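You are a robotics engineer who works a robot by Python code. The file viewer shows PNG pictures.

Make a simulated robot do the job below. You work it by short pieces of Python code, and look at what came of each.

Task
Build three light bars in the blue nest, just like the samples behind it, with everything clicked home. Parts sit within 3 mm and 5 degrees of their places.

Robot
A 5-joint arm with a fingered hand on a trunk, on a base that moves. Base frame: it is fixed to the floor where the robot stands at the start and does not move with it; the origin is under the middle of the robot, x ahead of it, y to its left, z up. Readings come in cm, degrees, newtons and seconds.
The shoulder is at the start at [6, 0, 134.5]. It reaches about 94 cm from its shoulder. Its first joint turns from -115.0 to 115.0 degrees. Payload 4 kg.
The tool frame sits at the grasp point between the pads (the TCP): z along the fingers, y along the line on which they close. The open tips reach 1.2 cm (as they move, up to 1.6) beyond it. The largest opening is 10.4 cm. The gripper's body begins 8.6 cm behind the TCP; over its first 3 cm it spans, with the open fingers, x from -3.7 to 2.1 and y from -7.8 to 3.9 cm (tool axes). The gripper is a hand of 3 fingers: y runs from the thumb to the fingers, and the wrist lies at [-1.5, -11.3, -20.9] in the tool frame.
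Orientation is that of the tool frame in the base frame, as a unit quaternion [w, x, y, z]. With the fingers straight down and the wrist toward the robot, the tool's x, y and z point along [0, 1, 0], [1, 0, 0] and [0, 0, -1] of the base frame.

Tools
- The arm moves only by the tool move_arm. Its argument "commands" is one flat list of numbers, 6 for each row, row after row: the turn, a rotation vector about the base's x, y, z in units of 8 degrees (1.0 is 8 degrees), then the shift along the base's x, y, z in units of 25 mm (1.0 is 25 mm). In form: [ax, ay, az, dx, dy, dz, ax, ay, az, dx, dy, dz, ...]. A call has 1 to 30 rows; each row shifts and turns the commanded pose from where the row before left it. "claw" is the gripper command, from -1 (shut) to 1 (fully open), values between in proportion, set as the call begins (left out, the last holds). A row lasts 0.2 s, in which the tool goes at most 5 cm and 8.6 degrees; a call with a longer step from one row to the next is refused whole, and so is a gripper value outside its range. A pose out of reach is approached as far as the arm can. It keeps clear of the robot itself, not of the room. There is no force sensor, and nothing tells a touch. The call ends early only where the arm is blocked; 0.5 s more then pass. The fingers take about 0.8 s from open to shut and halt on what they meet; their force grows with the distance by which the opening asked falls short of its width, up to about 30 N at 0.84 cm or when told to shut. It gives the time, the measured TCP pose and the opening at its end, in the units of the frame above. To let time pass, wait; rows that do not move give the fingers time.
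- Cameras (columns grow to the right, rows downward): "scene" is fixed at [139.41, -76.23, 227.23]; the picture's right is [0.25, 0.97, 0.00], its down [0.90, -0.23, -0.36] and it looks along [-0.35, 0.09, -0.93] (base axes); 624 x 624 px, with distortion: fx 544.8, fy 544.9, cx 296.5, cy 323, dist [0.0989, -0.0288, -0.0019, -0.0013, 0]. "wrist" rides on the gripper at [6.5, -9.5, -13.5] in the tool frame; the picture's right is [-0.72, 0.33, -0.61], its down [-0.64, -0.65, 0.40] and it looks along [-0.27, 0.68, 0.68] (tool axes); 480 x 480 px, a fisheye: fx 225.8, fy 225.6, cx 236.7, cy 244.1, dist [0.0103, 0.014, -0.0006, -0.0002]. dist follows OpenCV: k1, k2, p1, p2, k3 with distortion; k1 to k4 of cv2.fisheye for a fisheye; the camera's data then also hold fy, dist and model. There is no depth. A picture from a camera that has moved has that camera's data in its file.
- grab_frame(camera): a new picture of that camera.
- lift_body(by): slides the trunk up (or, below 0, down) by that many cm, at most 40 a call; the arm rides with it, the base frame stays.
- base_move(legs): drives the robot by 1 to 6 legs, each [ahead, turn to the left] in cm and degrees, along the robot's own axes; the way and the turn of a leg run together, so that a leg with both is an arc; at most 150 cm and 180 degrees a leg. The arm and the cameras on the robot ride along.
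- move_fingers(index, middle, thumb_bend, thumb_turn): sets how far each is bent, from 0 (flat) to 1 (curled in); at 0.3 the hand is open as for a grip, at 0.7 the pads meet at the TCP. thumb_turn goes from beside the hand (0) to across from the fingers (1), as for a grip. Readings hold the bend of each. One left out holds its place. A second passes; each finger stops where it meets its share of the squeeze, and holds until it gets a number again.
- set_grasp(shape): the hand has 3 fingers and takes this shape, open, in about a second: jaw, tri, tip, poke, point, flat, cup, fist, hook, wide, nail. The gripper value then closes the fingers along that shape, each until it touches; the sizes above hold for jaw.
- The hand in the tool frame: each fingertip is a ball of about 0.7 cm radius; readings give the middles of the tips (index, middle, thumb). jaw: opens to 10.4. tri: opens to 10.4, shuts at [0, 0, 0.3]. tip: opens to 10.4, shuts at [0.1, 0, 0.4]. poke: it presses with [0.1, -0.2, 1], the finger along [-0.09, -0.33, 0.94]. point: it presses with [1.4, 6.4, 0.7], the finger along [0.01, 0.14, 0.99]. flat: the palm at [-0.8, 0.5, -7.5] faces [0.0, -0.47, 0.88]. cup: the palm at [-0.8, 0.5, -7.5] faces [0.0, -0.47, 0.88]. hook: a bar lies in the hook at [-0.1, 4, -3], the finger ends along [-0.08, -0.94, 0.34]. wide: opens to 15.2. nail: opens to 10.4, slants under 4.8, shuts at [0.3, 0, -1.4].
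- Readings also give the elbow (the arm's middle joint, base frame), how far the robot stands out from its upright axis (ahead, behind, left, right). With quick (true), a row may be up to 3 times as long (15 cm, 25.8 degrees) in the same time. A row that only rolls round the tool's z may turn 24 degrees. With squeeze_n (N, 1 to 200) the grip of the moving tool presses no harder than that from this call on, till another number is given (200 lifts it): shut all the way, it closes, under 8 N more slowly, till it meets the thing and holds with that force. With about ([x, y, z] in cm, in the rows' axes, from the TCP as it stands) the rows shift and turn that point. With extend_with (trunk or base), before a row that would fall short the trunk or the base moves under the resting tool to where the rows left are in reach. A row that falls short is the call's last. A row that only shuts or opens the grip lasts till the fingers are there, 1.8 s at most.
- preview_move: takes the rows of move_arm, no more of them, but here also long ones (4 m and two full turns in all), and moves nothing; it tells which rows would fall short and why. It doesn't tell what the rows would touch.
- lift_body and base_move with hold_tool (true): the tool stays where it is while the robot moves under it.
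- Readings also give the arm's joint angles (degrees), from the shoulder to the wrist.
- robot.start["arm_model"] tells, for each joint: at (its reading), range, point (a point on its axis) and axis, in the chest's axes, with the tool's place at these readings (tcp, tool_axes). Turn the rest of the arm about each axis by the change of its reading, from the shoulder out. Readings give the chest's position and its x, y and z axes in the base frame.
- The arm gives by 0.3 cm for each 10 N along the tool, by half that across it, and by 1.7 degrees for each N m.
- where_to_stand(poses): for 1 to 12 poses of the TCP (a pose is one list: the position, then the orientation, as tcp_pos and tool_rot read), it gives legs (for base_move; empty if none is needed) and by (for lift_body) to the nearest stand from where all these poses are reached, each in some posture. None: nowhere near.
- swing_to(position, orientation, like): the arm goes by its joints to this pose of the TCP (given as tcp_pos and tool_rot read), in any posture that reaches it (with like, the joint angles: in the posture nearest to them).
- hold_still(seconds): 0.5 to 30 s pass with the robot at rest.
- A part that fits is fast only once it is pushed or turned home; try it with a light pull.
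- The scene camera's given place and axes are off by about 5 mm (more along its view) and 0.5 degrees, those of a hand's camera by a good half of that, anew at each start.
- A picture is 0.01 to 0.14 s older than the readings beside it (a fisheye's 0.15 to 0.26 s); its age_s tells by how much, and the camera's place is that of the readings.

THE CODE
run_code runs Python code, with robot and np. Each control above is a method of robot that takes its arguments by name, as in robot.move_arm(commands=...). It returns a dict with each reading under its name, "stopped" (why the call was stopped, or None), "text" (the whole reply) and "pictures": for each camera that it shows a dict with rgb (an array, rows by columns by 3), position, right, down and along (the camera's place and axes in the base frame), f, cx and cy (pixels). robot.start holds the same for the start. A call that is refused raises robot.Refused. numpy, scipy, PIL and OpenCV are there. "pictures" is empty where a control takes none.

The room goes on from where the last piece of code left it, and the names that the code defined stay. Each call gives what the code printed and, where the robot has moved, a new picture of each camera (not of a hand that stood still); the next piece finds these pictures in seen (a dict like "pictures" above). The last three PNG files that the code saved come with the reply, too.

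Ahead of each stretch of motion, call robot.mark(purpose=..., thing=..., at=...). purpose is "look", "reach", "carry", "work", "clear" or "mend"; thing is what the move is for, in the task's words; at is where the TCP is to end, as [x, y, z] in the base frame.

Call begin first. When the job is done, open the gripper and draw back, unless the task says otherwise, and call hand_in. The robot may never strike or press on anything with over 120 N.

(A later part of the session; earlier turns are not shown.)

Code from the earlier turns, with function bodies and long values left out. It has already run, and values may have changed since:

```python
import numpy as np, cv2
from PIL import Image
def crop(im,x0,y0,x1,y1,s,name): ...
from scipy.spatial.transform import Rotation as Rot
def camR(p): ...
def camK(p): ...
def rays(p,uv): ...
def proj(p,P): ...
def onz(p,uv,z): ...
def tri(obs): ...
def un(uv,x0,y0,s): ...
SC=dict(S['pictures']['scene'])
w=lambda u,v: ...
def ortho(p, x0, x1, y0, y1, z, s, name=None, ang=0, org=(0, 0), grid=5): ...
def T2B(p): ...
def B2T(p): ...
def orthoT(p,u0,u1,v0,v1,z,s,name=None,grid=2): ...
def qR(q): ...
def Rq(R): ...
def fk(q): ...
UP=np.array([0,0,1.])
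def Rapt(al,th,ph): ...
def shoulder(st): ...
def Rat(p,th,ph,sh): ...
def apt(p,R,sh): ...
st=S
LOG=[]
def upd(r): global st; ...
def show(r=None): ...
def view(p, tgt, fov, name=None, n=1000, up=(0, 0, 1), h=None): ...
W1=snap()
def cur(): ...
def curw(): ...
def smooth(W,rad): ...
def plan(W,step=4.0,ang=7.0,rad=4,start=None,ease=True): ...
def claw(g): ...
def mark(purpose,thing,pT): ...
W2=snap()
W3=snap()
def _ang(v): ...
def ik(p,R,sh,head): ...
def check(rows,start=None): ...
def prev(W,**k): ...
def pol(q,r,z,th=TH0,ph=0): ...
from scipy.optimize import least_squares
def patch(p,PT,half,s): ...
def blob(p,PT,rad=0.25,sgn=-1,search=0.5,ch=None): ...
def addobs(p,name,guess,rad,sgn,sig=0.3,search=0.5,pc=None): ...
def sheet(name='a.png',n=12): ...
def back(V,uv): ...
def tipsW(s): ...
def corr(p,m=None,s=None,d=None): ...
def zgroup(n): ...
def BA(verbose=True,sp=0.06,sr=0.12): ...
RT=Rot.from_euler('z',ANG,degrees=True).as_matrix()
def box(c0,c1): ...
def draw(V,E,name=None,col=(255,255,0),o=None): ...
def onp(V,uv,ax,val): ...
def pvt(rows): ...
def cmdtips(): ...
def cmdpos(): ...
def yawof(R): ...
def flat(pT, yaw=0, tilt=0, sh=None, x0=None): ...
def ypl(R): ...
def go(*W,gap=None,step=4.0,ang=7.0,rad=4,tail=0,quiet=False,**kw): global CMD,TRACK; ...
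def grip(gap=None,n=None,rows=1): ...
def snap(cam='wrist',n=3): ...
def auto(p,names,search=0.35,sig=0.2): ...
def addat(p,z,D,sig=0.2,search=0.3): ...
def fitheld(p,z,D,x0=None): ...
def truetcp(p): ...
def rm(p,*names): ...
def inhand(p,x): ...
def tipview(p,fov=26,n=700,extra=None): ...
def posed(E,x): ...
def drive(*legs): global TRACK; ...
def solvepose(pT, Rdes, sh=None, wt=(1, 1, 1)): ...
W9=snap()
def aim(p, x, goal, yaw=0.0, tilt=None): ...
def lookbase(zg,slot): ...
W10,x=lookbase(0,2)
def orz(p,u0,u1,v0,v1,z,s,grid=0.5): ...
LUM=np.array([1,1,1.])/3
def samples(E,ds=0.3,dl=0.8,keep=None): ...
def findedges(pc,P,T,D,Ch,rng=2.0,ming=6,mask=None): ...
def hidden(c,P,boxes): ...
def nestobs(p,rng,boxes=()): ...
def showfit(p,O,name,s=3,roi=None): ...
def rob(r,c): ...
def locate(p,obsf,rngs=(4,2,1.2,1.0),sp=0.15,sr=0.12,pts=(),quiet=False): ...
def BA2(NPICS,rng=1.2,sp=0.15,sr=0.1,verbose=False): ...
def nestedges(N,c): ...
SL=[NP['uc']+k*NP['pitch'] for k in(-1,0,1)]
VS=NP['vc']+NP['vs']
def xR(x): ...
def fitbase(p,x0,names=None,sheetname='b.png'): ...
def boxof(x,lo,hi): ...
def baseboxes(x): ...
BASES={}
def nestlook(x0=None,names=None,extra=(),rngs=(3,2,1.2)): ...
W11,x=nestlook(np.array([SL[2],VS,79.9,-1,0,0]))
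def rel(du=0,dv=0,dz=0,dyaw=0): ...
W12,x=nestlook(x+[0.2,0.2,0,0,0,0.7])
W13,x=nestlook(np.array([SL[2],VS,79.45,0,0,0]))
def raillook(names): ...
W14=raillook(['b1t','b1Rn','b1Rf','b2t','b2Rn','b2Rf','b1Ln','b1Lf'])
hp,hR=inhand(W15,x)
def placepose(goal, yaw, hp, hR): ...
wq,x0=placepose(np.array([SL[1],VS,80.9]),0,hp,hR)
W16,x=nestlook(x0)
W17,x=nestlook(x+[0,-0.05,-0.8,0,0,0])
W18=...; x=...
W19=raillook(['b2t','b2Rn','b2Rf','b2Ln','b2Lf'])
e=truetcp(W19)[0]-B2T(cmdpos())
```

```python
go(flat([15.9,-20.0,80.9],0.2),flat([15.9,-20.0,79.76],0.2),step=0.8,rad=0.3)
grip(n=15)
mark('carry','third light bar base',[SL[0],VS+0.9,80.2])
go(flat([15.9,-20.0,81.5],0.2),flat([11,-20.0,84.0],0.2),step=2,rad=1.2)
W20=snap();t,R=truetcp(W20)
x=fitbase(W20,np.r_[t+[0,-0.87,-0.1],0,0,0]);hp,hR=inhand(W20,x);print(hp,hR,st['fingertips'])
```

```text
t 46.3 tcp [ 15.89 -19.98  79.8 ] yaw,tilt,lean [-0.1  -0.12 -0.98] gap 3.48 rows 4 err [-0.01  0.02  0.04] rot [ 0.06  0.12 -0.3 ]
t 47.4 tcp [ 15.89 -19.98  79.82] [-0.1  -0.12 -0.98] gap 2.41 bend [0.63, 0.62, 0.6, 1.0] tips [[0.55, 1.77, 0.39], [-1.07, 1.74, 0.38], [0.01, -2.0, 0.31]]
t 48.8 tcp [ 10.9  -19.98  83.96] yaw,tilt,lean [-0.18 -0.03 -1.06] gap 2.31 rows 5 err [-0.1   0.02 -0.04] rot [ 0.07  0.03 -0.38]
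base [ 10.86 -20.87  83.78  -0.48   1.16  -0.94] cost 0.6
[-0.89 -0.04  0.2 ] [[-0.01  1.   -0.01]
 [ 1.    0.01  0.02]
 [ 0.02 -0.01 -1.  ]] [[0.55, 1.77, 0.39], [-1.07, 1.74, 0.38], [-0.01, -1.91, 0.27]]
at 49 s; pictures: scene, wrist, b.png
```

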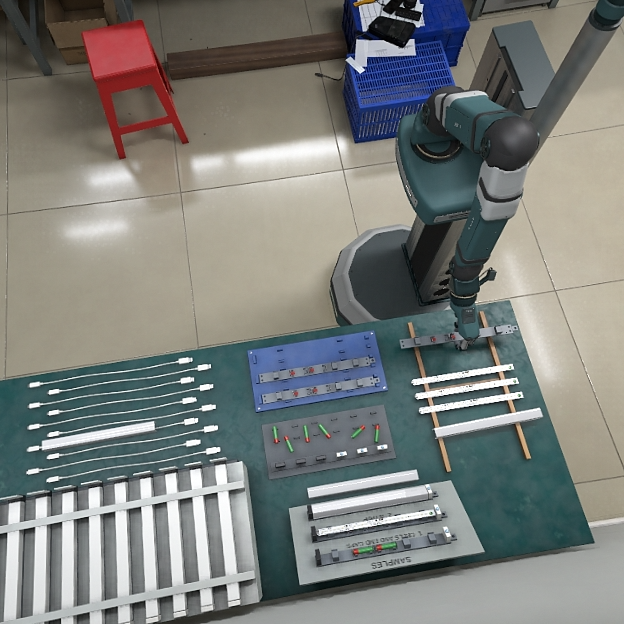

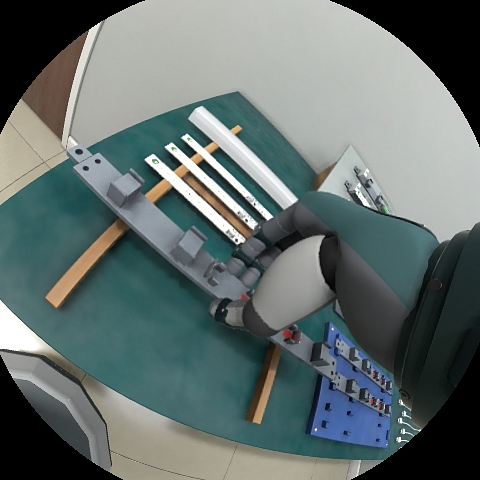

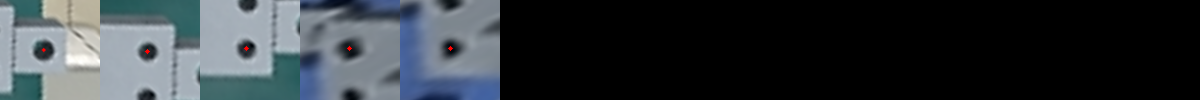

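```python
drive([41.5,0])
wq,x0=placepose(np.array([SL[0],VS,80.9]),0,hp,hR);print(x0)
go([wq[0],wq[1],83.6,wq[3],wq[4]],wq,step=2,rad=2)
W21,x=nestlook(x0);print(inhand(W21,x)[0],B2T(cmdpos()))
```

```text
t 51.8 tcpT [ 12.36 -61.13  83.89] al,th,ph,off [-0.53 36.89  1.45 -0.13] gap 2.25 shT [-33.95 -62.05 118.46] head -87.53 q [-87.0, 45.5, 0.0, 127.4, 0.0, -29.8, -1.7]
[  6.83 -60.54  80.9    0.93   1.14  -0.  ]
t 53.1 tcp [  6.79 -59.58  81.36] yaw,tilt,lean [0.87 0.15 0.33] gap 2.24 rows 5 err [-0.07  0.07  0.26] rot [-0.02 -0.15  0.13]
W21 d [ 0.06  0.02  0.27 -0.04  0.03 -0.03] n 174 mad px 0.10 true tcp [  6.85 -59.56  81.63]
base [  6.79 -60.63  81.35   0.81   1.45   0.67] cost 1.46
[-1.07 -0.08  0.28] [  6.86 -59.64  81.1 ]
at 53 s; pictures: scene, wrist, b.png
```

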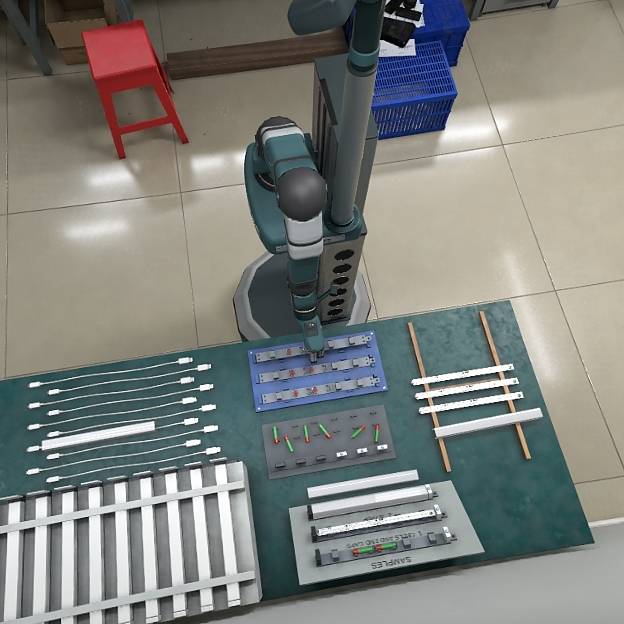

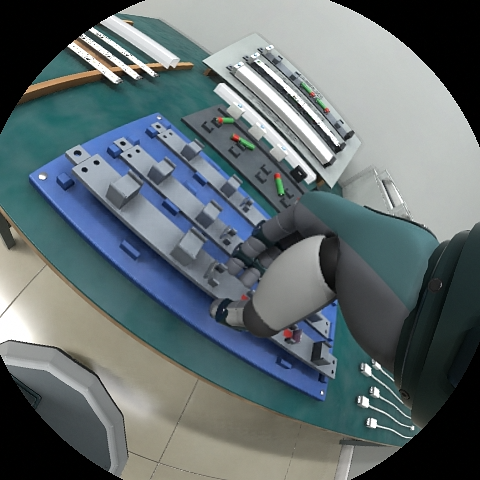

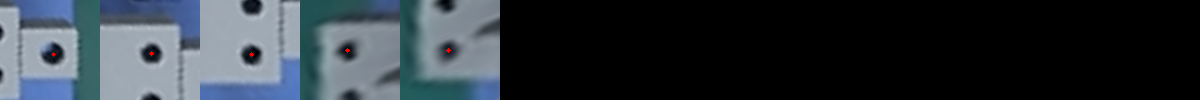

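```python
print([ (p['id'],p['age_s']) for p in LOG[-6:]], B2T(seen['wrist']['position']),B2T(W21['position']))
upd(robot.hold_still(seconds=0.5));print(B2T(st['tcp_pos']),st['clock'])
W22,x=nestlook(x);print(inhand(W22,x)[0],B2T(cmdpos()),B2T(W22['position']))
```

```text
[('W16', 0.195), ('W17', 0.199), ('W18', 0.207), ('W19', 0.205), ('W20', 0.203), ('W21', 0.186)] [ -2.8  -53.33  94.66] [ -2.8  -53.33  94.66]
[  6.78 -59.57  81.38] 53.6
W22 d [ 0.06  0.03  0.14 -0.02  0.   -0.02] n 166 mad px 0.11 true tcp [  6.83 -59.54  81.52]
base [  6.78 -60.59  81.23   0.74   1.36   0.63] cost 1.49
[-1.05 -0.07  0.29] [  6.86 -59.64  81.1 ] [ -2.8  -53.32  94.68]
at 54 s; pictures: scene, wrist, b.png
```

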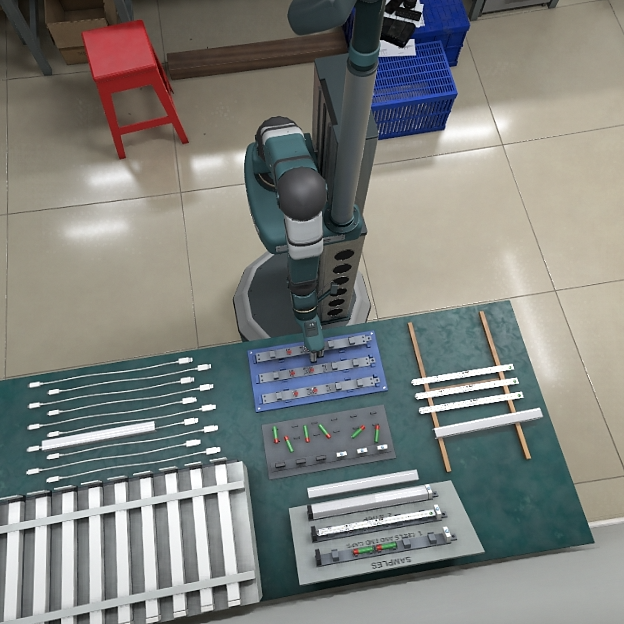

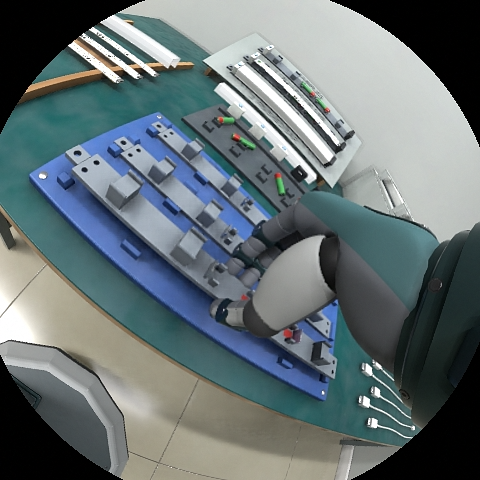

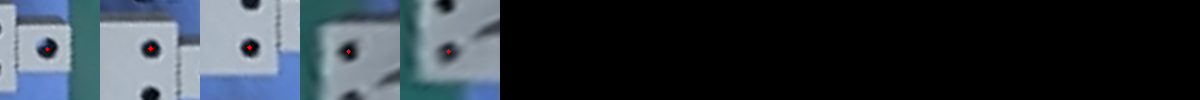

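```python
go(rel(0.04,0.04,-1.1,-0.5),step=0.5,tail=1)
W23,x=nestlook(x+[0,0.0,-1.15,0,0,-0.5])
if abs(x[0]-SL[0])<0.15 and abs(x[1]-VS)<0.25 and abs(x[5])<0.6:
    mark('clear','third light bar base',[9,-59.6,86])
    grip(3.3)
    go(rel(0,0,2.5),flat([10,-59.6,86],0.5),step=2.5,rad=1.5,tail=1)
    W24,x=nestlook(np.array([SL[0],VS,79.48,0,0,0]));BASES[0]=x
```

```text
t 54.7 tcp [  6.95 -59.63  80.24] yaw,tilt,lean [0.22 0.21 0.74] gap 2.24 rows 5 err [ 0.06 -0.02  0.24] rot [-0.01 -0.21 -0.01]
W23 d [ 0.07  0.07  0.   -0.06  0.13  0.16] n 174 mad px 0.11 true tcp [  7.03 -59.55  80.24]
base [  6.83 -60.57  80.04   1.36   0.83   0.19] cost 1.64
t 56.0 tcp [  6.97 -59.57  80.21] [0.22 0.37 0.75] gap 3.51 bend [0.59, 0.59, 0.54, 1.0] tips [[0.53, 2.19, 0.23], [-1.29, 2.28, 0.33], [-0.08, -2.37, 0.17]]
t 57.3 tcp [ 10.04 -59.56  86.13] yaw,tilt,lean [0.39 0.06 0.57] gap 3.32 rows 5 err [0.04 0.04 0.13] rot [ 0.05 -0.06 -0.11]
W24 d [-0.12  0.   -0.06 -0.18  0.01  0.28] n 130 mad px 0.09 true tcp [  9.91 -59.56  86.07]
base [  6.8  -60.51  79.5    0.17   1.14  -0.12] cost 0.78
at 57 s; pictures: scene, wrist, b.png
```

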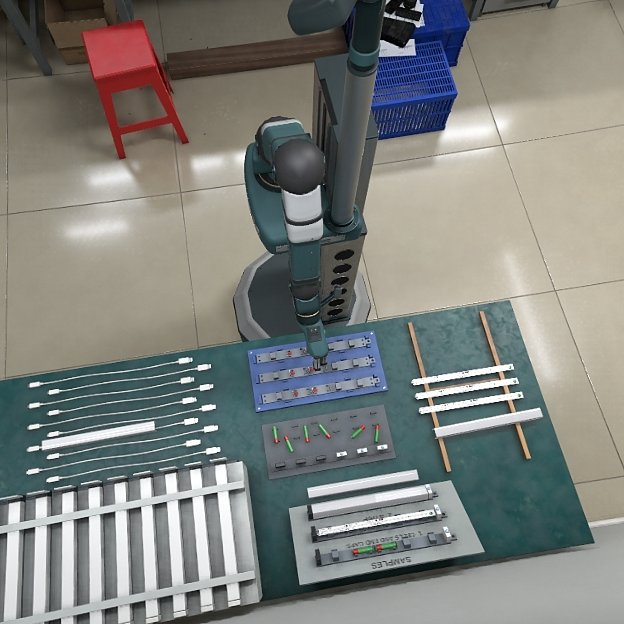

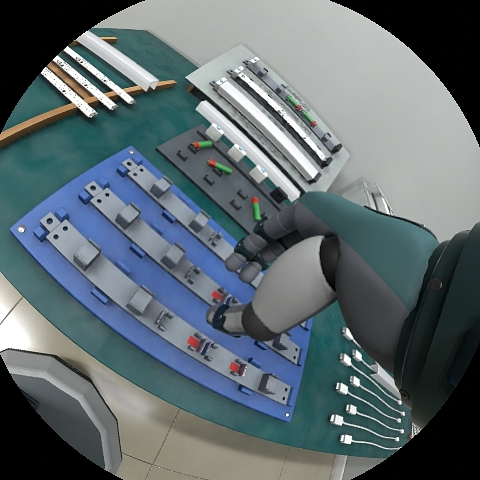

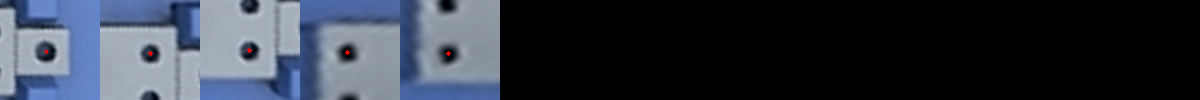

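```python
C24=corr(W24);print(B2T(C24['position']))
orthoT(C24,4.5,9.5,-70,-53,79.49,80,'a.png',grid=0.5)
view(C24,[6.8,-63,80],30,'b.png',1300,h=800)
C10=corr(W10);C11=corr(W11)
view(C11,[33,-55,79],45,'c.png',1300,h=900);
```

```text
[  0.39 -53.28  99.25]
at 57 s; pictures: a.png, b.png, c.png
```

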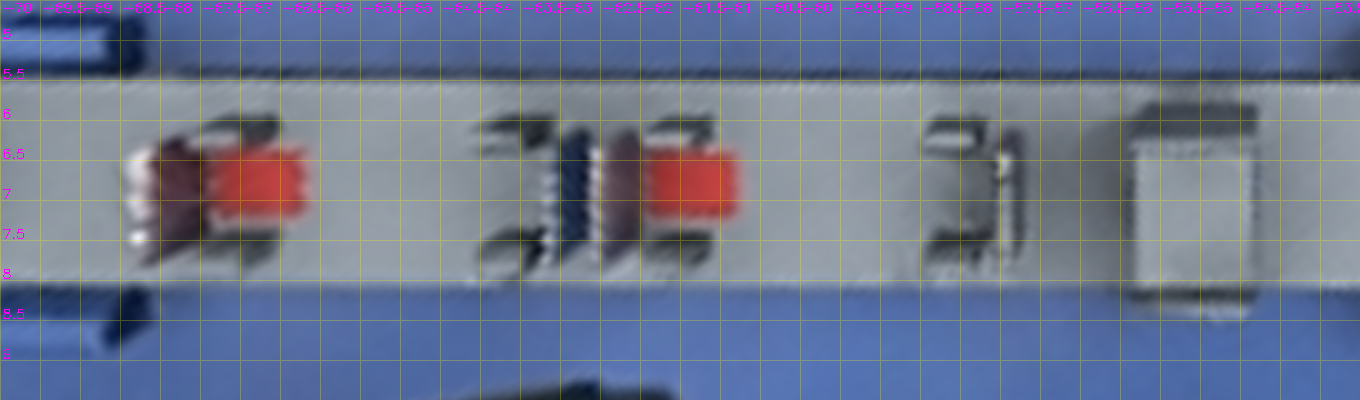

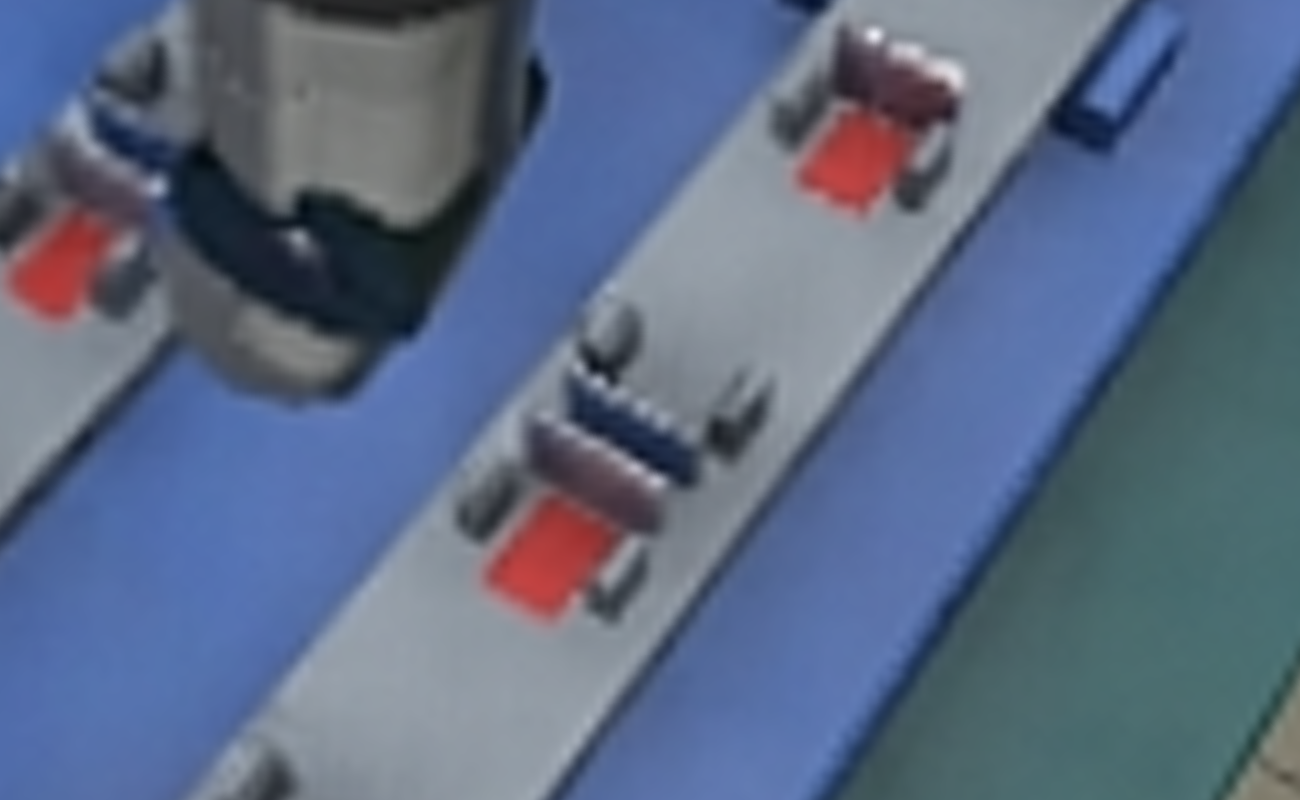

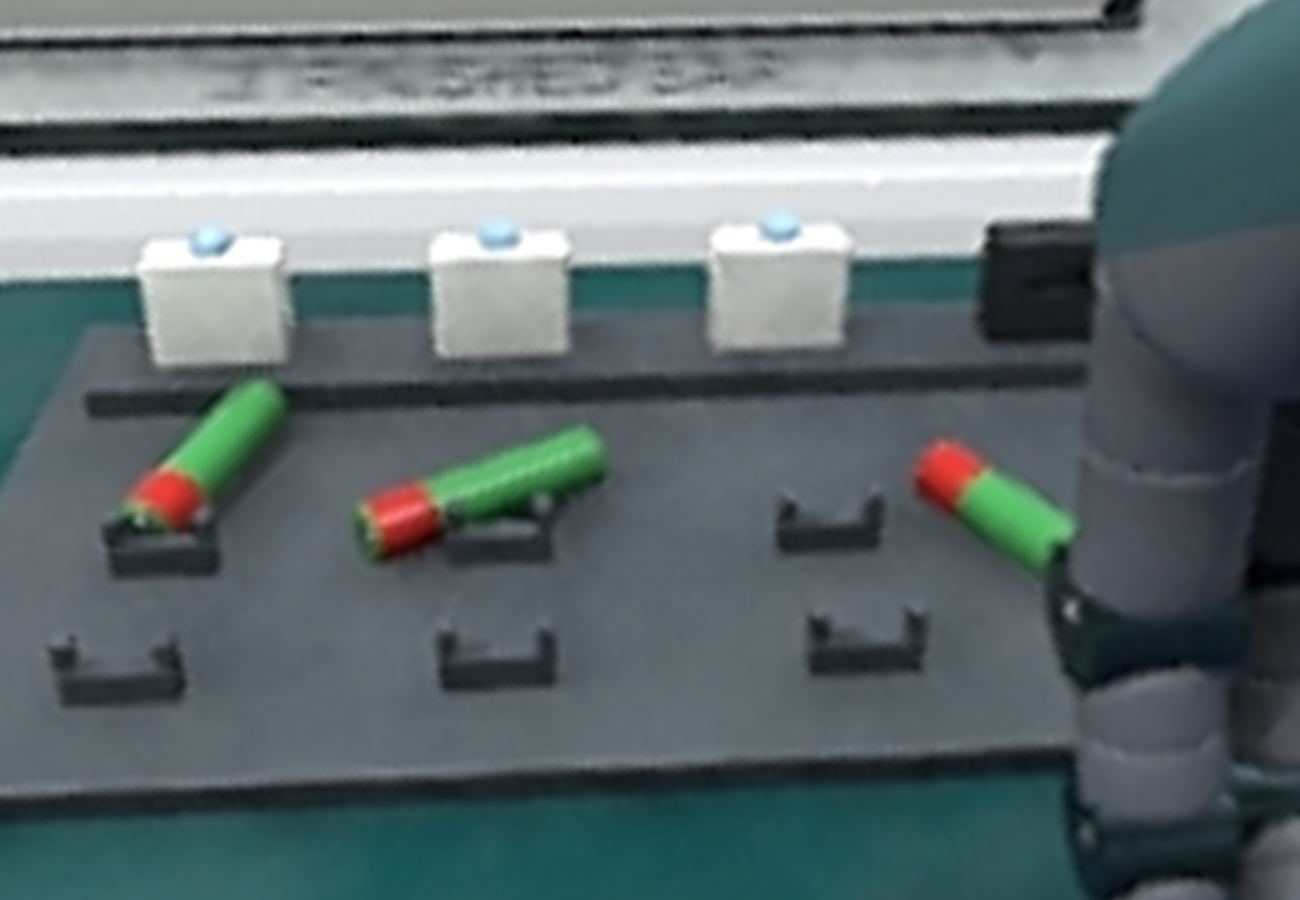

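```python
GRN=np.array([-0.5,1,-0.5]);RED=np.array([1,-0.5,-0.5]);RG=np.array([1,-1,0.])*0.6
CP=dict(L=4.35,r=0.525,b=1.15)
def axis(x):
    y,p=np.radians(x[3:5]);return np.array([np.cos(y)*np.cos(p),np.sin(y)*np.cos(p),np.sin(p)])
def cellsamples(x,c,C=None):
    C=C or CP;a=axis(x);o=x[:3];d=c-o;dp=d-(d@a)*a;D_=np.linalg.norm(dp);e1=dp/D_;e2=np.cross(a,e1);r=C['r'];h=C['L']/2;t0=np.arccos(r/D_)
    P=[];T=[];D=[];Ch=[]
    for sg in(-1,1):
        n=np.cos(t0)*e1+sg*np.sin(t0)*e2
        for s in np.linspace(-h+.2,h-C['b']-.2,9): P.append(o+s*a+r*n);T.append(a);D.append(n);Ch.append(GRN)
        for s in np.linspace(h-C['b']+.25,h-.25,3): P.append(o+s*a+r*n);T.append(a);D.append(n);Ch.append(RED)
    for t in np.linspace(-0.9,0.9,5):
        n=np.cos(t)*e1+np.sin(t)*e2;tt=-np.sin(t)*e1+np.cos(t)*e2
        P.append(o+(h-C['b'])*a+r*n);T.append(tt);D.append(-a);Ch.append(RG)
        P.append(o+h*a+r*n);T.append(tt);D.append(a);Ch.append(RED)
        P.append(o-h*a+r*n);T.append(tt);D.append(-a);Ch.append(GRN)
    return np.array(P),np.array(T),np.array(D),np.array(Ch)
def fitcell(pics,x0,rngs=(3,2,1.2),prior=None,free=False,mask=None,quiet=False,ming=8):
    x=np.array(x0,float);pcs=[corr(p) for p in pics];cs=[B2T(q['position']) for q in pcs];C=dict(CP)
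    pr=np.array(prior if prior is not None else [2,2,2,30,30],float);x0=x.copy()
    for rng in rngs:
        O=[]
        for q,c in zip(pcs,cs):
            P,T,D,Ch=cellsamples(x,c,C);a=axis(x);qq,n,ok=findedges(q,P,T,D,Ch,rng if q['model']=='fisheye' else min(rng,1.5),ming,mask)
            f=(c-x[:3])@a/np.linalg.norm(c-x[:3])
            if f<-0.15: ok[26::3]=False
            O.append((qq,n,ok))
        def res(z):
            Cc=dict(zip(C,z[5:])) if free else C
            return np.concatenate([rob(((proj(q,T2B(cellsamples(z[:5],c,Cc)[0]))-o[0])*o[1]).sum(1)[o[2]],0.4*rng)/0.3 for q,c,o in zip(pcs,cs,O)]+[(z[:5]-x0)/pr])
        s=least_squares(res,np.r_[x,list(C.values())] if free else x);x=s.x[:5]
        if free: C=dict(zip(C,s.x[5:]))
    sd=np.sqrt(np.diag(np.linalg.pinv(s.jac.T@s.jac)))
    if not quiet: print('cell',s.x,'sd',sd[:5],'n',[int(o[2].sum()) for o in O],'mad %.2f'%(np.median(abs(s.fun))*0.3))
    return x
def celledges(x):
    a=axis(x);e1=np.cross(a,UP);e1/=np.linalg.norm(e1);e2=np.cross(e1,a);E=[];h=CP['L']/2
    t=np.linspace(0,2*np.pi,17);ring=CP['r']*(np.cos(t)[:,None]*e1+np.sin(t)[:,None]*e2)
    for s in(-h,h-CP['b'],h): E+=[[x[:3]+s*a+ring[i],x[:3]+s*a+ring[i+1]] for i in range(16)]
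    return np.array(E)
CS_=corr(SC)
orthoT(CS_,24,42,-80,-42,78.8,34,'a.png',grid=1);orthoT(corr(W1),24,42,-80,-42,78.8,34,'b.png',grid=1);
```

```text
at 57 s; pictures: a.png, b.png
```

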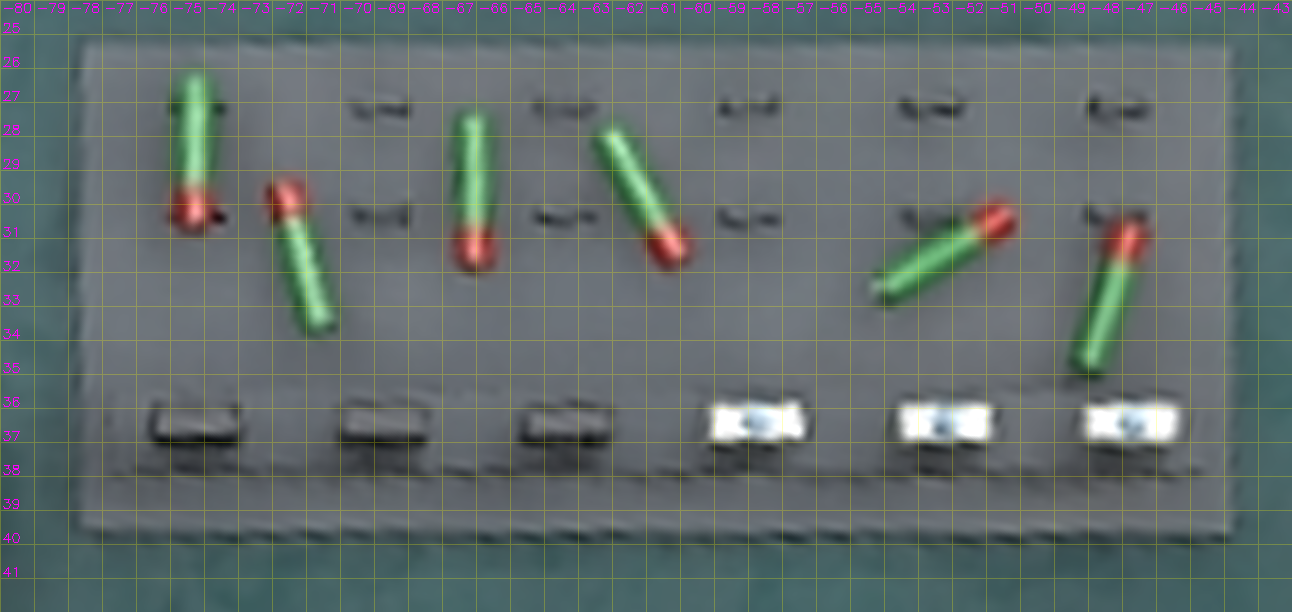

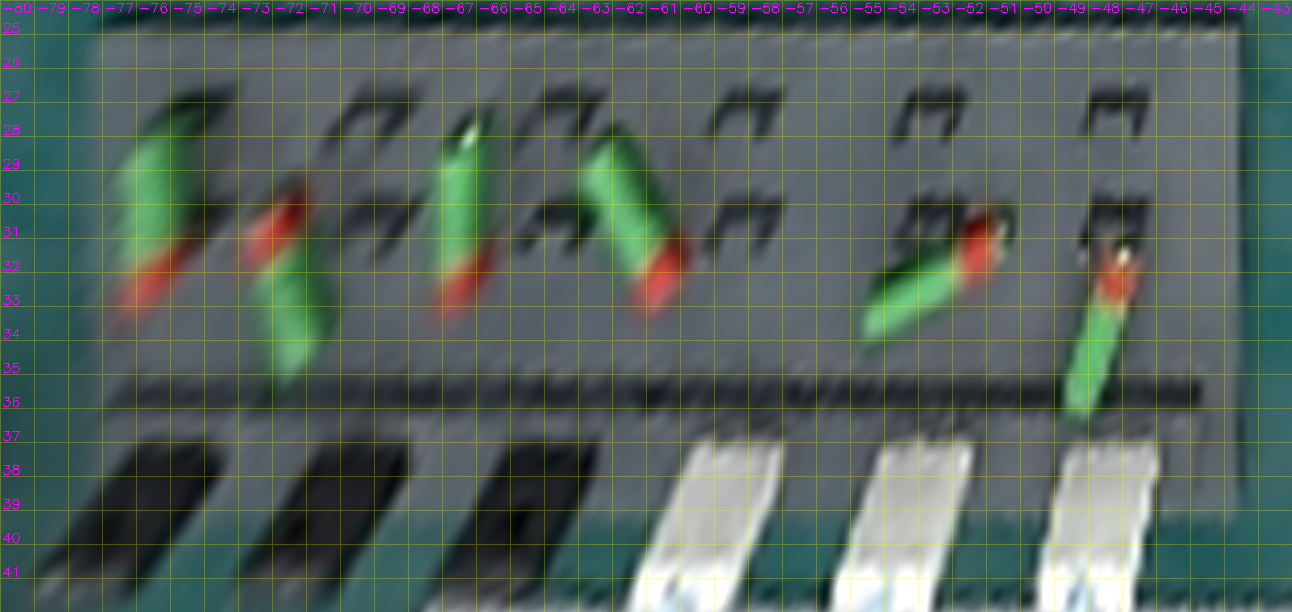

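```python
G0={1:[28.5,-74.25,79.3,0,0],2:[31.55,-71.1,78.8,196,0],3:[29.65,-66.1,78.8,0,0],4:[29.75,-61.15,78.8,27,0],5:[31.45,-52.4,78.8,122,0],6:[32.75,-47.4,78.8,163,0]}
CELL={}
for k,g in G0.items():
    pics=[SC,W1,W2,W3]+([W9,W11,W13,W18,W22,W24] if k>=5 else [W22,W24] if k==4 else [])
    CELL[k]=fitcell(pics,g,rngs=(2,1.2,1.0),free=(k>=5))
V=view(corr(W11),[37,-53,80.3],30,'b.png',1300,h=600)
V2=view(corr(W1),[32,-65,79],24,n=1300,h=700);o=V2['rgb'].copy()
for k in CELL: draw(V2,celledges(CELL[k]),o=o)
Image.fromarray(o).save('a.png')
```

```text
cell [ 28.68 -74.28  79.75  -0.79  -0.7 ] sd [0.02 0.02 0.02 0.65 0.65] n [37, 33, 33, 32] mad 0.16
cell [ 31.54 -71.18  79.17 194.11   0.5 ] sd [0.02 0.01 0.02 0.54 0.58] n [39, 36, 37, 35] mad 0.16
cell [ 29.7  -66.09  79.11   0.91  -0.21] sd [0.02 0.01 0.02 0.6  0.66] n [39, 32, 32, 30] mad 0.14
cell [ 29.83 -61.11  79.14  29.16  -0.32] sd [0.02 0.01 0.01 0.58 0.51] n [39, 34, 34, 34, 30, 32] mad 0.21
cell [ 31.37 -52.05  79.3  121.66  -0.26   4.27   0.43   1.03] sd [0.02 0.01 0.01 0.62 0.48] n [27, 36, 35, 34, 36, 36, 36, 36, 36, 36] mad 0.16
cell [ 32.52 -47.25  79.35 158.78  -5.75   3.72   0.45   0.94] sd [0.02 0.01 0.01 0.47 0.63] n [32, 32, 35, 27, 37, 34, 36, 36, 36, 36] mad 0.20
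at 57 s; pictures: b.png, a.png
```

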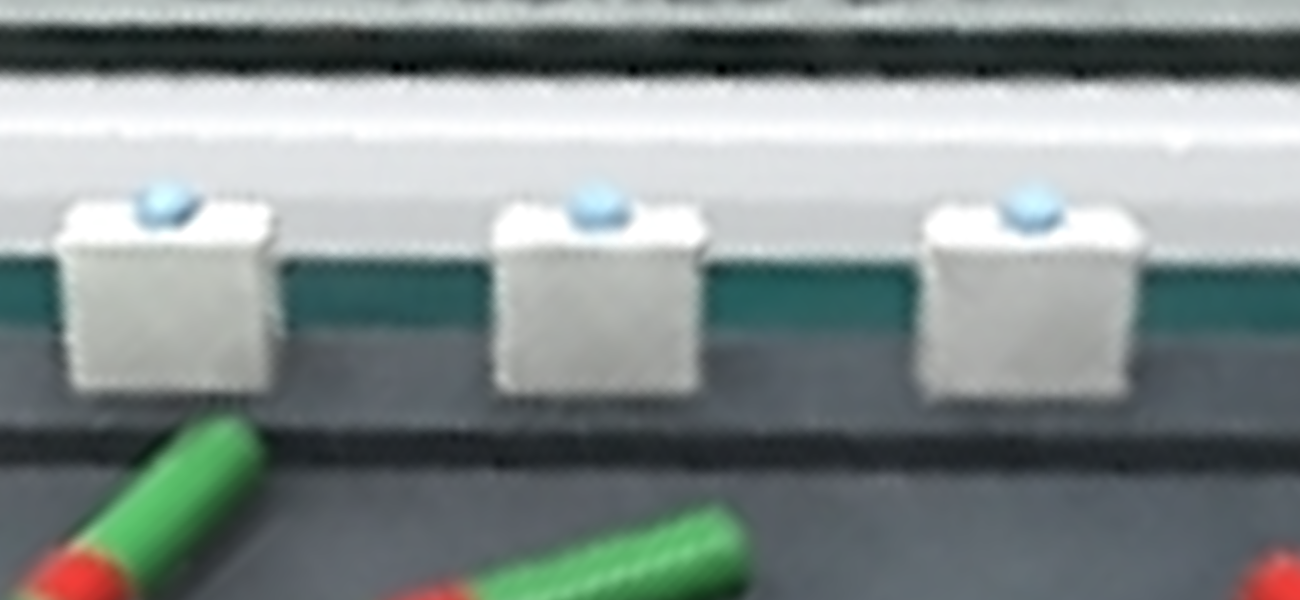

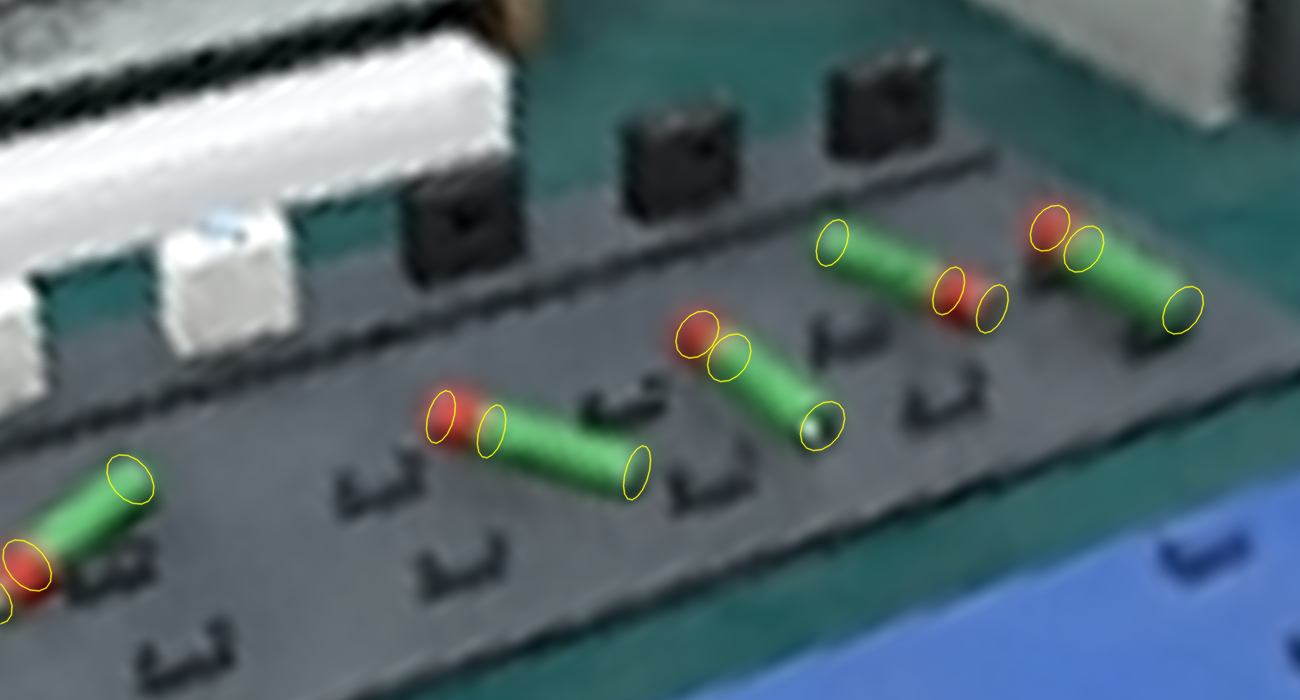

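```python
def strip_(L,name,n=430):
    ims=[]
    for p,t,f in L:
        o=view(corr(p),t,f,n=n)['rgb'].copy();cv2.putText(o,p['id'],(3,14),0,0.5,(255,255,0),1);ims.append(o)
    ims+=[np.zeros_like(ims[0])]*(-len(ims)%3)
    Image.fromarray(np.vstack([np.hstack(ims[i:i+3]) for i in range(0,len(ims),3)])).save(name)
strip_([(W9,[53,-39.5,85],20),(W11,[53,-39.5,85],20),(W19,[53,-39.5,85],20),(W14,[53,-39.5,85],18),(W1,[53,-39.5,85],14),(SC,[53,-39.5,85],7)],'a.png')
def gam(n,g=0.55):
    a=np.array(Image.open(n))/255.;Image.fromarray((a**g*255).astype(np.uint8)).save(n)
strip_([(W9,[53,-68.5,85],20),(W1,[53,-68.5,85],12),(W3,[53,-68.5,85],12),(W13,[53,-68.5,85],18),(SC,[53,-68.5,85],7),(W9,[36.7,-63.4,80.3],12)],'b.png');gam('b.png')
```

```text
at 57 s; pictures: a.png, b.png
```

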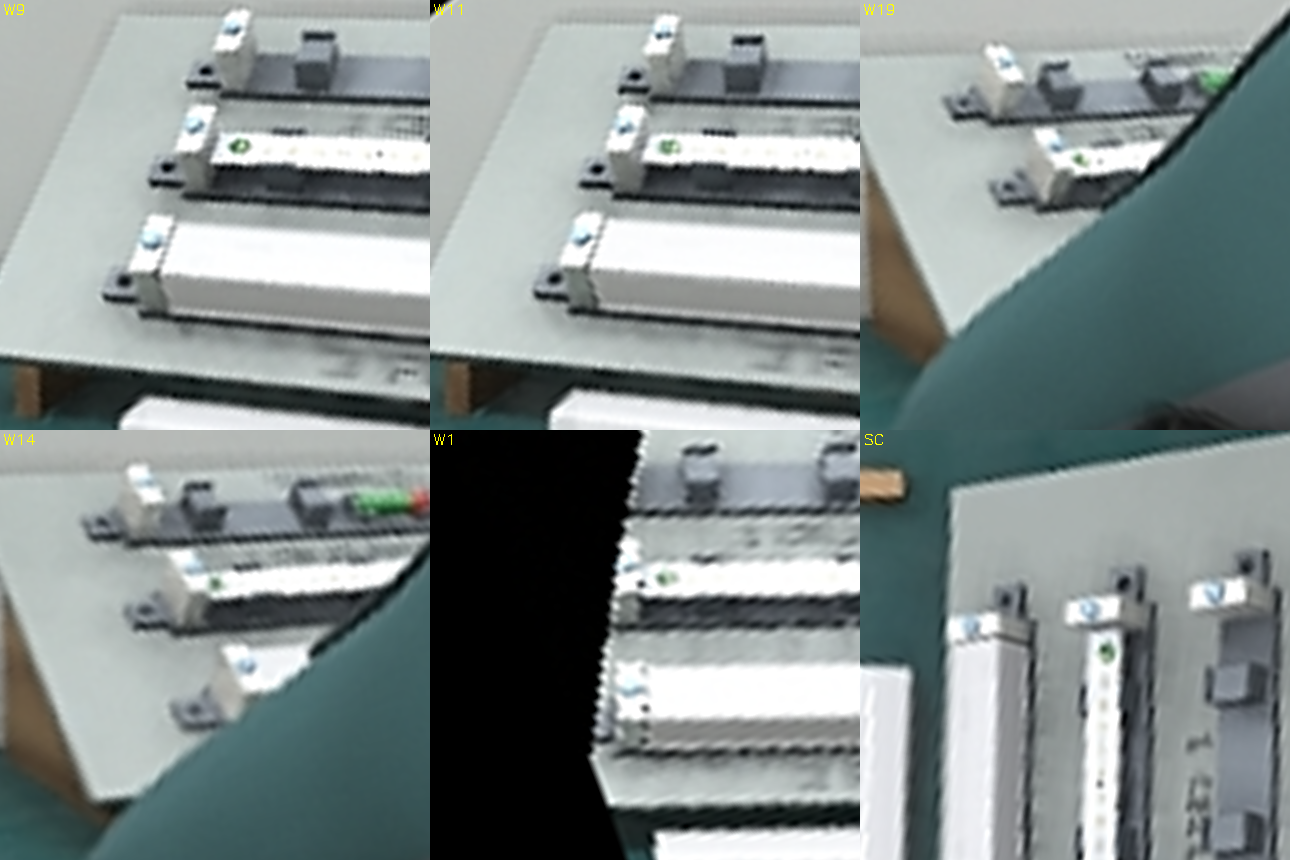

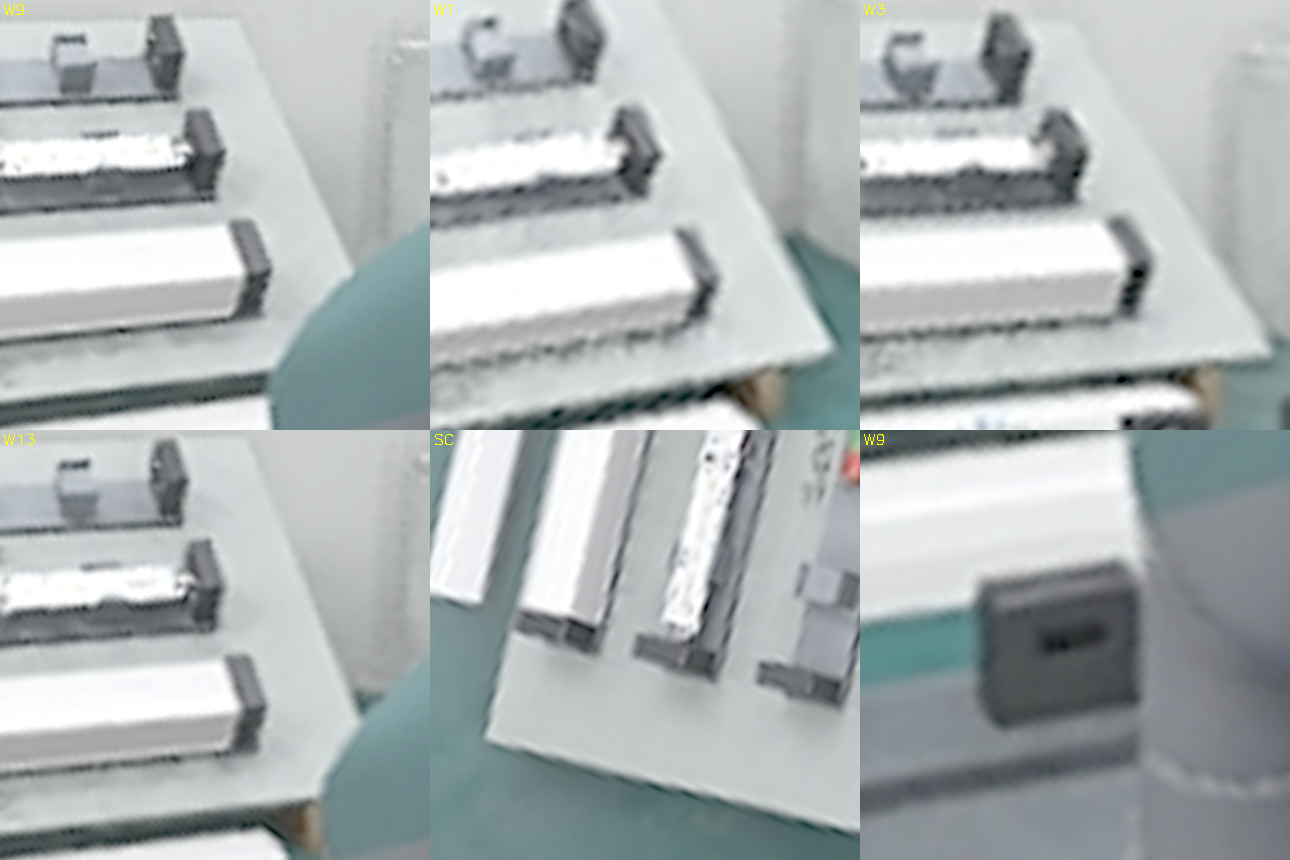

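```python
mark('reach','cell',[32,-71,79.3])
upd(robot.set_grasp(shape='tip'));print(st['text'])
Wt=snap();Image.fromarray(tipview(Wt,60,1000)).save('a.png')
```

```text
clock: 58.2
tcp_pos: [96.65, -59.58, 86.1]
tool_rot: [-0.002, 0.736, 0.677, 0.005]
finger_gap: 9.42
shape: tip
bend: [0.33, 0.9, 0.34, 0.98]
fingertips: [[0.04, 5.34, 0.41], [-0.93, -0.35, -4.38], [0.01, -5.7, 0.2]]
joint angles: [-88.8, 40.6, 0.0, 133.3, 0.0, -31.0, 0.8]
elbow: [77.58, -59.77, 141.61]
trunk travel left (down, up): [-69.8, 29.2]
robot x, y, heading: [52.97, -51.83, -92.7]
stands out: [28.6, 28.6, 50.3, 32.6]
chest position: [52.97, -52.11, 118.45]
chest axes: [[-0.0504, -0.9987, 0.0], [0.9987, -0.0504, -0.0002], [0.0002, 0.0, 1.0]]
at 58 s; pictures: scene, wrist, a.png
```

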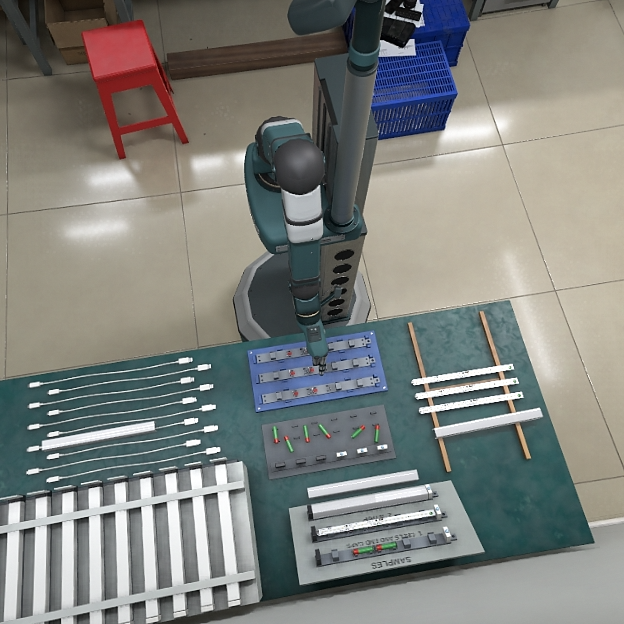

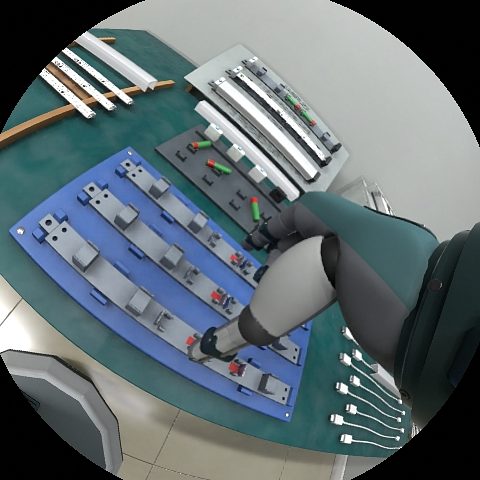

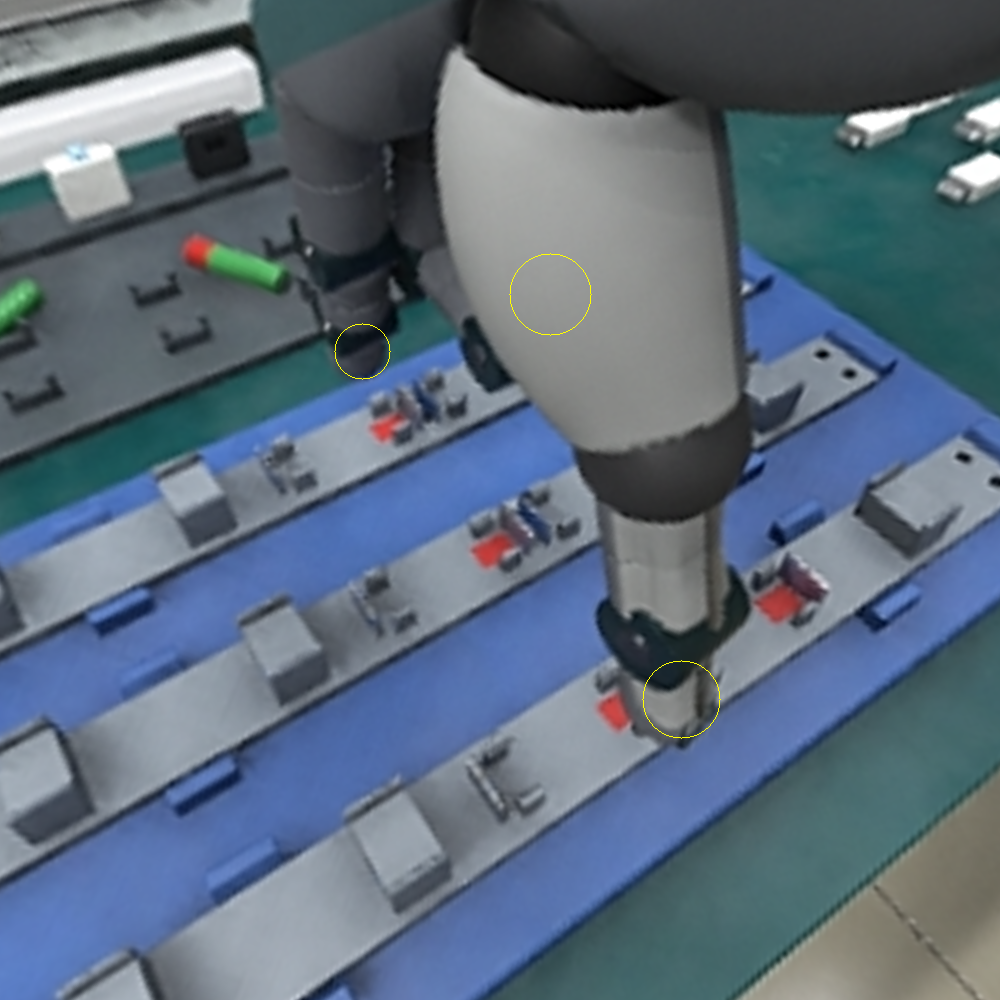

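```python
def boxedges(x,half,c,kind,top=None):
    # visible edges of a box (pose x, half sizes), with the darker side guessed from its kind
    R=xR(x);o=x[:3];cl=R.T@(c-o);h=np.array(half,float);vis={}
    for ax in range(3):
        for s in(-1,1): vis[ax,s]=(s*cl[ax]-h[ax])/np.linalg.norm(cl)
    E=[]
    for a in range(3):
        for b in range(a+1,3):
            k=3-a-b
            for sa in(-1,1):
                for sb in(-1,1):
                    A=np.zeros(3);A[a]=sa*h[a];A[b]=sb*h[b];B=A.copy();m=min(0.25,h[k]*0.45);A[k]=-h[k]+m;B[k]=h[k]-m
                    na=np.eye(3)[a]*sa;nb=np.eye(3)[b]*sb;va,vb=vis[a,sa],vis[b,sb]
                    sil=(va>0)!=(vb>0);out=nb if va>0 else na
                    if sil: E.append((R@A+o,R@B+o,R@out*(1 if kind=='white' else -1),LUM,max(va,vb)>0.08,'sil',(a,sa,b,sb)))
                    else: E.append((R@A+o,R@B+o,R@(na-nb) if b==2 else R@(na-nb),LUM,bool(va>0.1 and vb>0.1 and b==2 and sb==1),'top',(a,sa,b,sb)))
    return E
def fitmodel(pics,edgef,x0,prior,rngs=(2.5,1.5,1.0),ming=6,masks=None,quiet=False,boxes=None,extra=None):
    x=np.array(x0,float);x0=x.copy();pr=np.array(prior,float);pcs=[corr(p) for p in pics];cs=[B2T(q['position']) for q in pcs]
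    for rng in rngs:
        O=[]
        for p,q,c in zip(pics,pcs,cs):
            E=edgef(x,c,p)
            if not any(e[4] for e in E): continue
            P,T,D,Ch,K=samples(E,ds=0.2 if q['model']=='fisheye' else 0.4);qq,n,ok=findedges(q,P,T,D,Ch,rng if q['model']=='fisheye' else min(rng,1.2),ming,masks)
            if boxes is not None: ok&=~hidden(c,P,boxes)
            J=np.stack([(samples(edgef(x+1e-3*e,c,p),keep=K)[0]-P)/1e-3 for e in np.eye(len(x))],-1)
            O.append(dict(p=p,pc=q,P=P,J=J,q=qq,n=n,ok=ok))
        xl=x.copy()
        def res(z): return np.concatenate([rob(((proj(o['pc'],T2B(o['P']+o['J']@(z-xl)))-o['q'])*o['n']).sum(1)[o['ok']],0.4*rng)/0.35 for o in O]+[(z-x0)/pr]+([extra(z)] if extra else []))
        s=least_squares(res,x);x=s.x
        for o in O: o['P']=o['P']+o['J']@(x-xl)
    sd=np.sqrt(np.diag(np.linalg.pinv(s.jac.T@s.jac)))
    if not quiet: print('fit',x,'sd',sd,'n',[int(o['ok'].sum()) for o in O],'mad %.2f'%(np.median(abs(s.fun))*0.35))
    return x,O
GRY=np.array([1.,-0.5,-0.5])*2
def trayedges(x,c,p=None):
    u0,u1,v0,v1,z,ru,rz=x;E=[]
    E.append(([u0,v0+.5,z],[u0,v1-.5,z],[-1,0,-1],LUM,c[0]<u0-3));E.append(([u0,v0+.5,z],[u0,v1-.5,z],[-1,0,0],GRY,c[0]>u0))
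    E.append(([u0+.5,v1,z],[u1-4,v1,z],[0,1,0],GRY,c[1]<v1));E.append(([u0+.5,v1,z],[u1-4,v1,z],[0,1,-1],LUM,c[1]>v1+4))
    E.append(([u0+.5,v0,z],[u1-4,v0,z],[0,-1,0],GRY,c[1]>v0));E.append(([u0+.5,v0,z],[u1-4,v0,z],[0,-1,-1],LUM,c[1]<v0-4))
    E.append(([ru,v0+1.5,z],[ru,v1-1.5,z],[0,0,1],LUM,c[0]<ru-5));E.append(([ru,v0+1.5,rz],[ru,v1-1.5,rz],[0,0,-1],LUM,c[0]<ru-5))
    return E
TP=[SC,W1,W2,W3,W9,W10,W11,W12,W13,W17,W18,W22,W23,W24]
TR,O=fitmodel(TP,trayedges,[25.25,39.6,-77.6,-43.85,78.4,35.3,79.0],[1,.01,1,1,1,1,1],rngs=(2,1.2,1),ming=4)
def whiteedges(x,c,p=None):
    E=boxedges(np.r_[x[:3],0,0,0],x[3:6],c,'white');out=[]
    for e in E:
        ok=e[4]
        if p['model']=='fisheye' and e[5]=='sil' and e[6][2:]==(2,1): ok=False
        if p['model']=='fisheye' and e[5]=='sil' and e[6][2]==1: e=(e[0],e[0]+(e[1]-e[0])*0.45)+e[2:]
        if p['model']!='fisheye': ok=e[6][2:]==(2,1);e=e[:2]+(np.eye(3)[e[6][0]]*e[6][1],)+e[3:]
        out.append(e[:4]+(ok,))
    return out
for v in(-47,-52.4,-57.9):
    xx,O=fitmodel(TP,whiteedges,[36.8,v,80.2,0.5,1.3,1.25],[1,1,1,.2,.2,.3],rngs=(2,1.2,1),ming=4)
V=view(corr(W11),[35,-53,79.5],34,n=1300,h=800);o=V['rgb'].copy();draw(V,box(xx[:3]-xx[3:],xx[:3]+xx[3:]),o=o);draw(V,[e[:2] for e in trayedges(TR,np.zeros(3))],'a.png',o=o);
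```

```text
fit [ 25.29  39.6  -77.78 -43.67  78.42  35.82  78.97] sd [0.01 0.01 0.02 0.01 0.01 0.02 0.01] n [65, 138, 138, 128, 67, 68, 67, 68, 70, 65, 64, 72, 76, 68] mad 0.13
fit [ 36.73 -46.93  80.34   0.54   1.26   1.  ] sd [0.03 0.01 0.01 0.02 0.01 0.  ] n [12, 32, 32, 25, 30, 32, 32, 32, 32, 32, 32, 32, 31, 32] mad 0.21
fit [ 36.75 -52.33  80.29   0.47   1.29   1.01] sd [0.03 0.01 0.02 0.03 0.01 0.  ] n [12, 32, 32, 25, 26, 26, 26, 26, 26, 26, 26, 26, 26, 26] mad 0.18
fit [ 36.78 -57.76  80.23   0.39   1.29   1.01] sd [0.03 0.01 0.02 0.03 0.01 0.01] n [12, 30, 30, 25, 30, 30, 28, 30, 28, 28, 28, 23, 23, 23] mad 0.19
at 58 s; pictures: a.png
```

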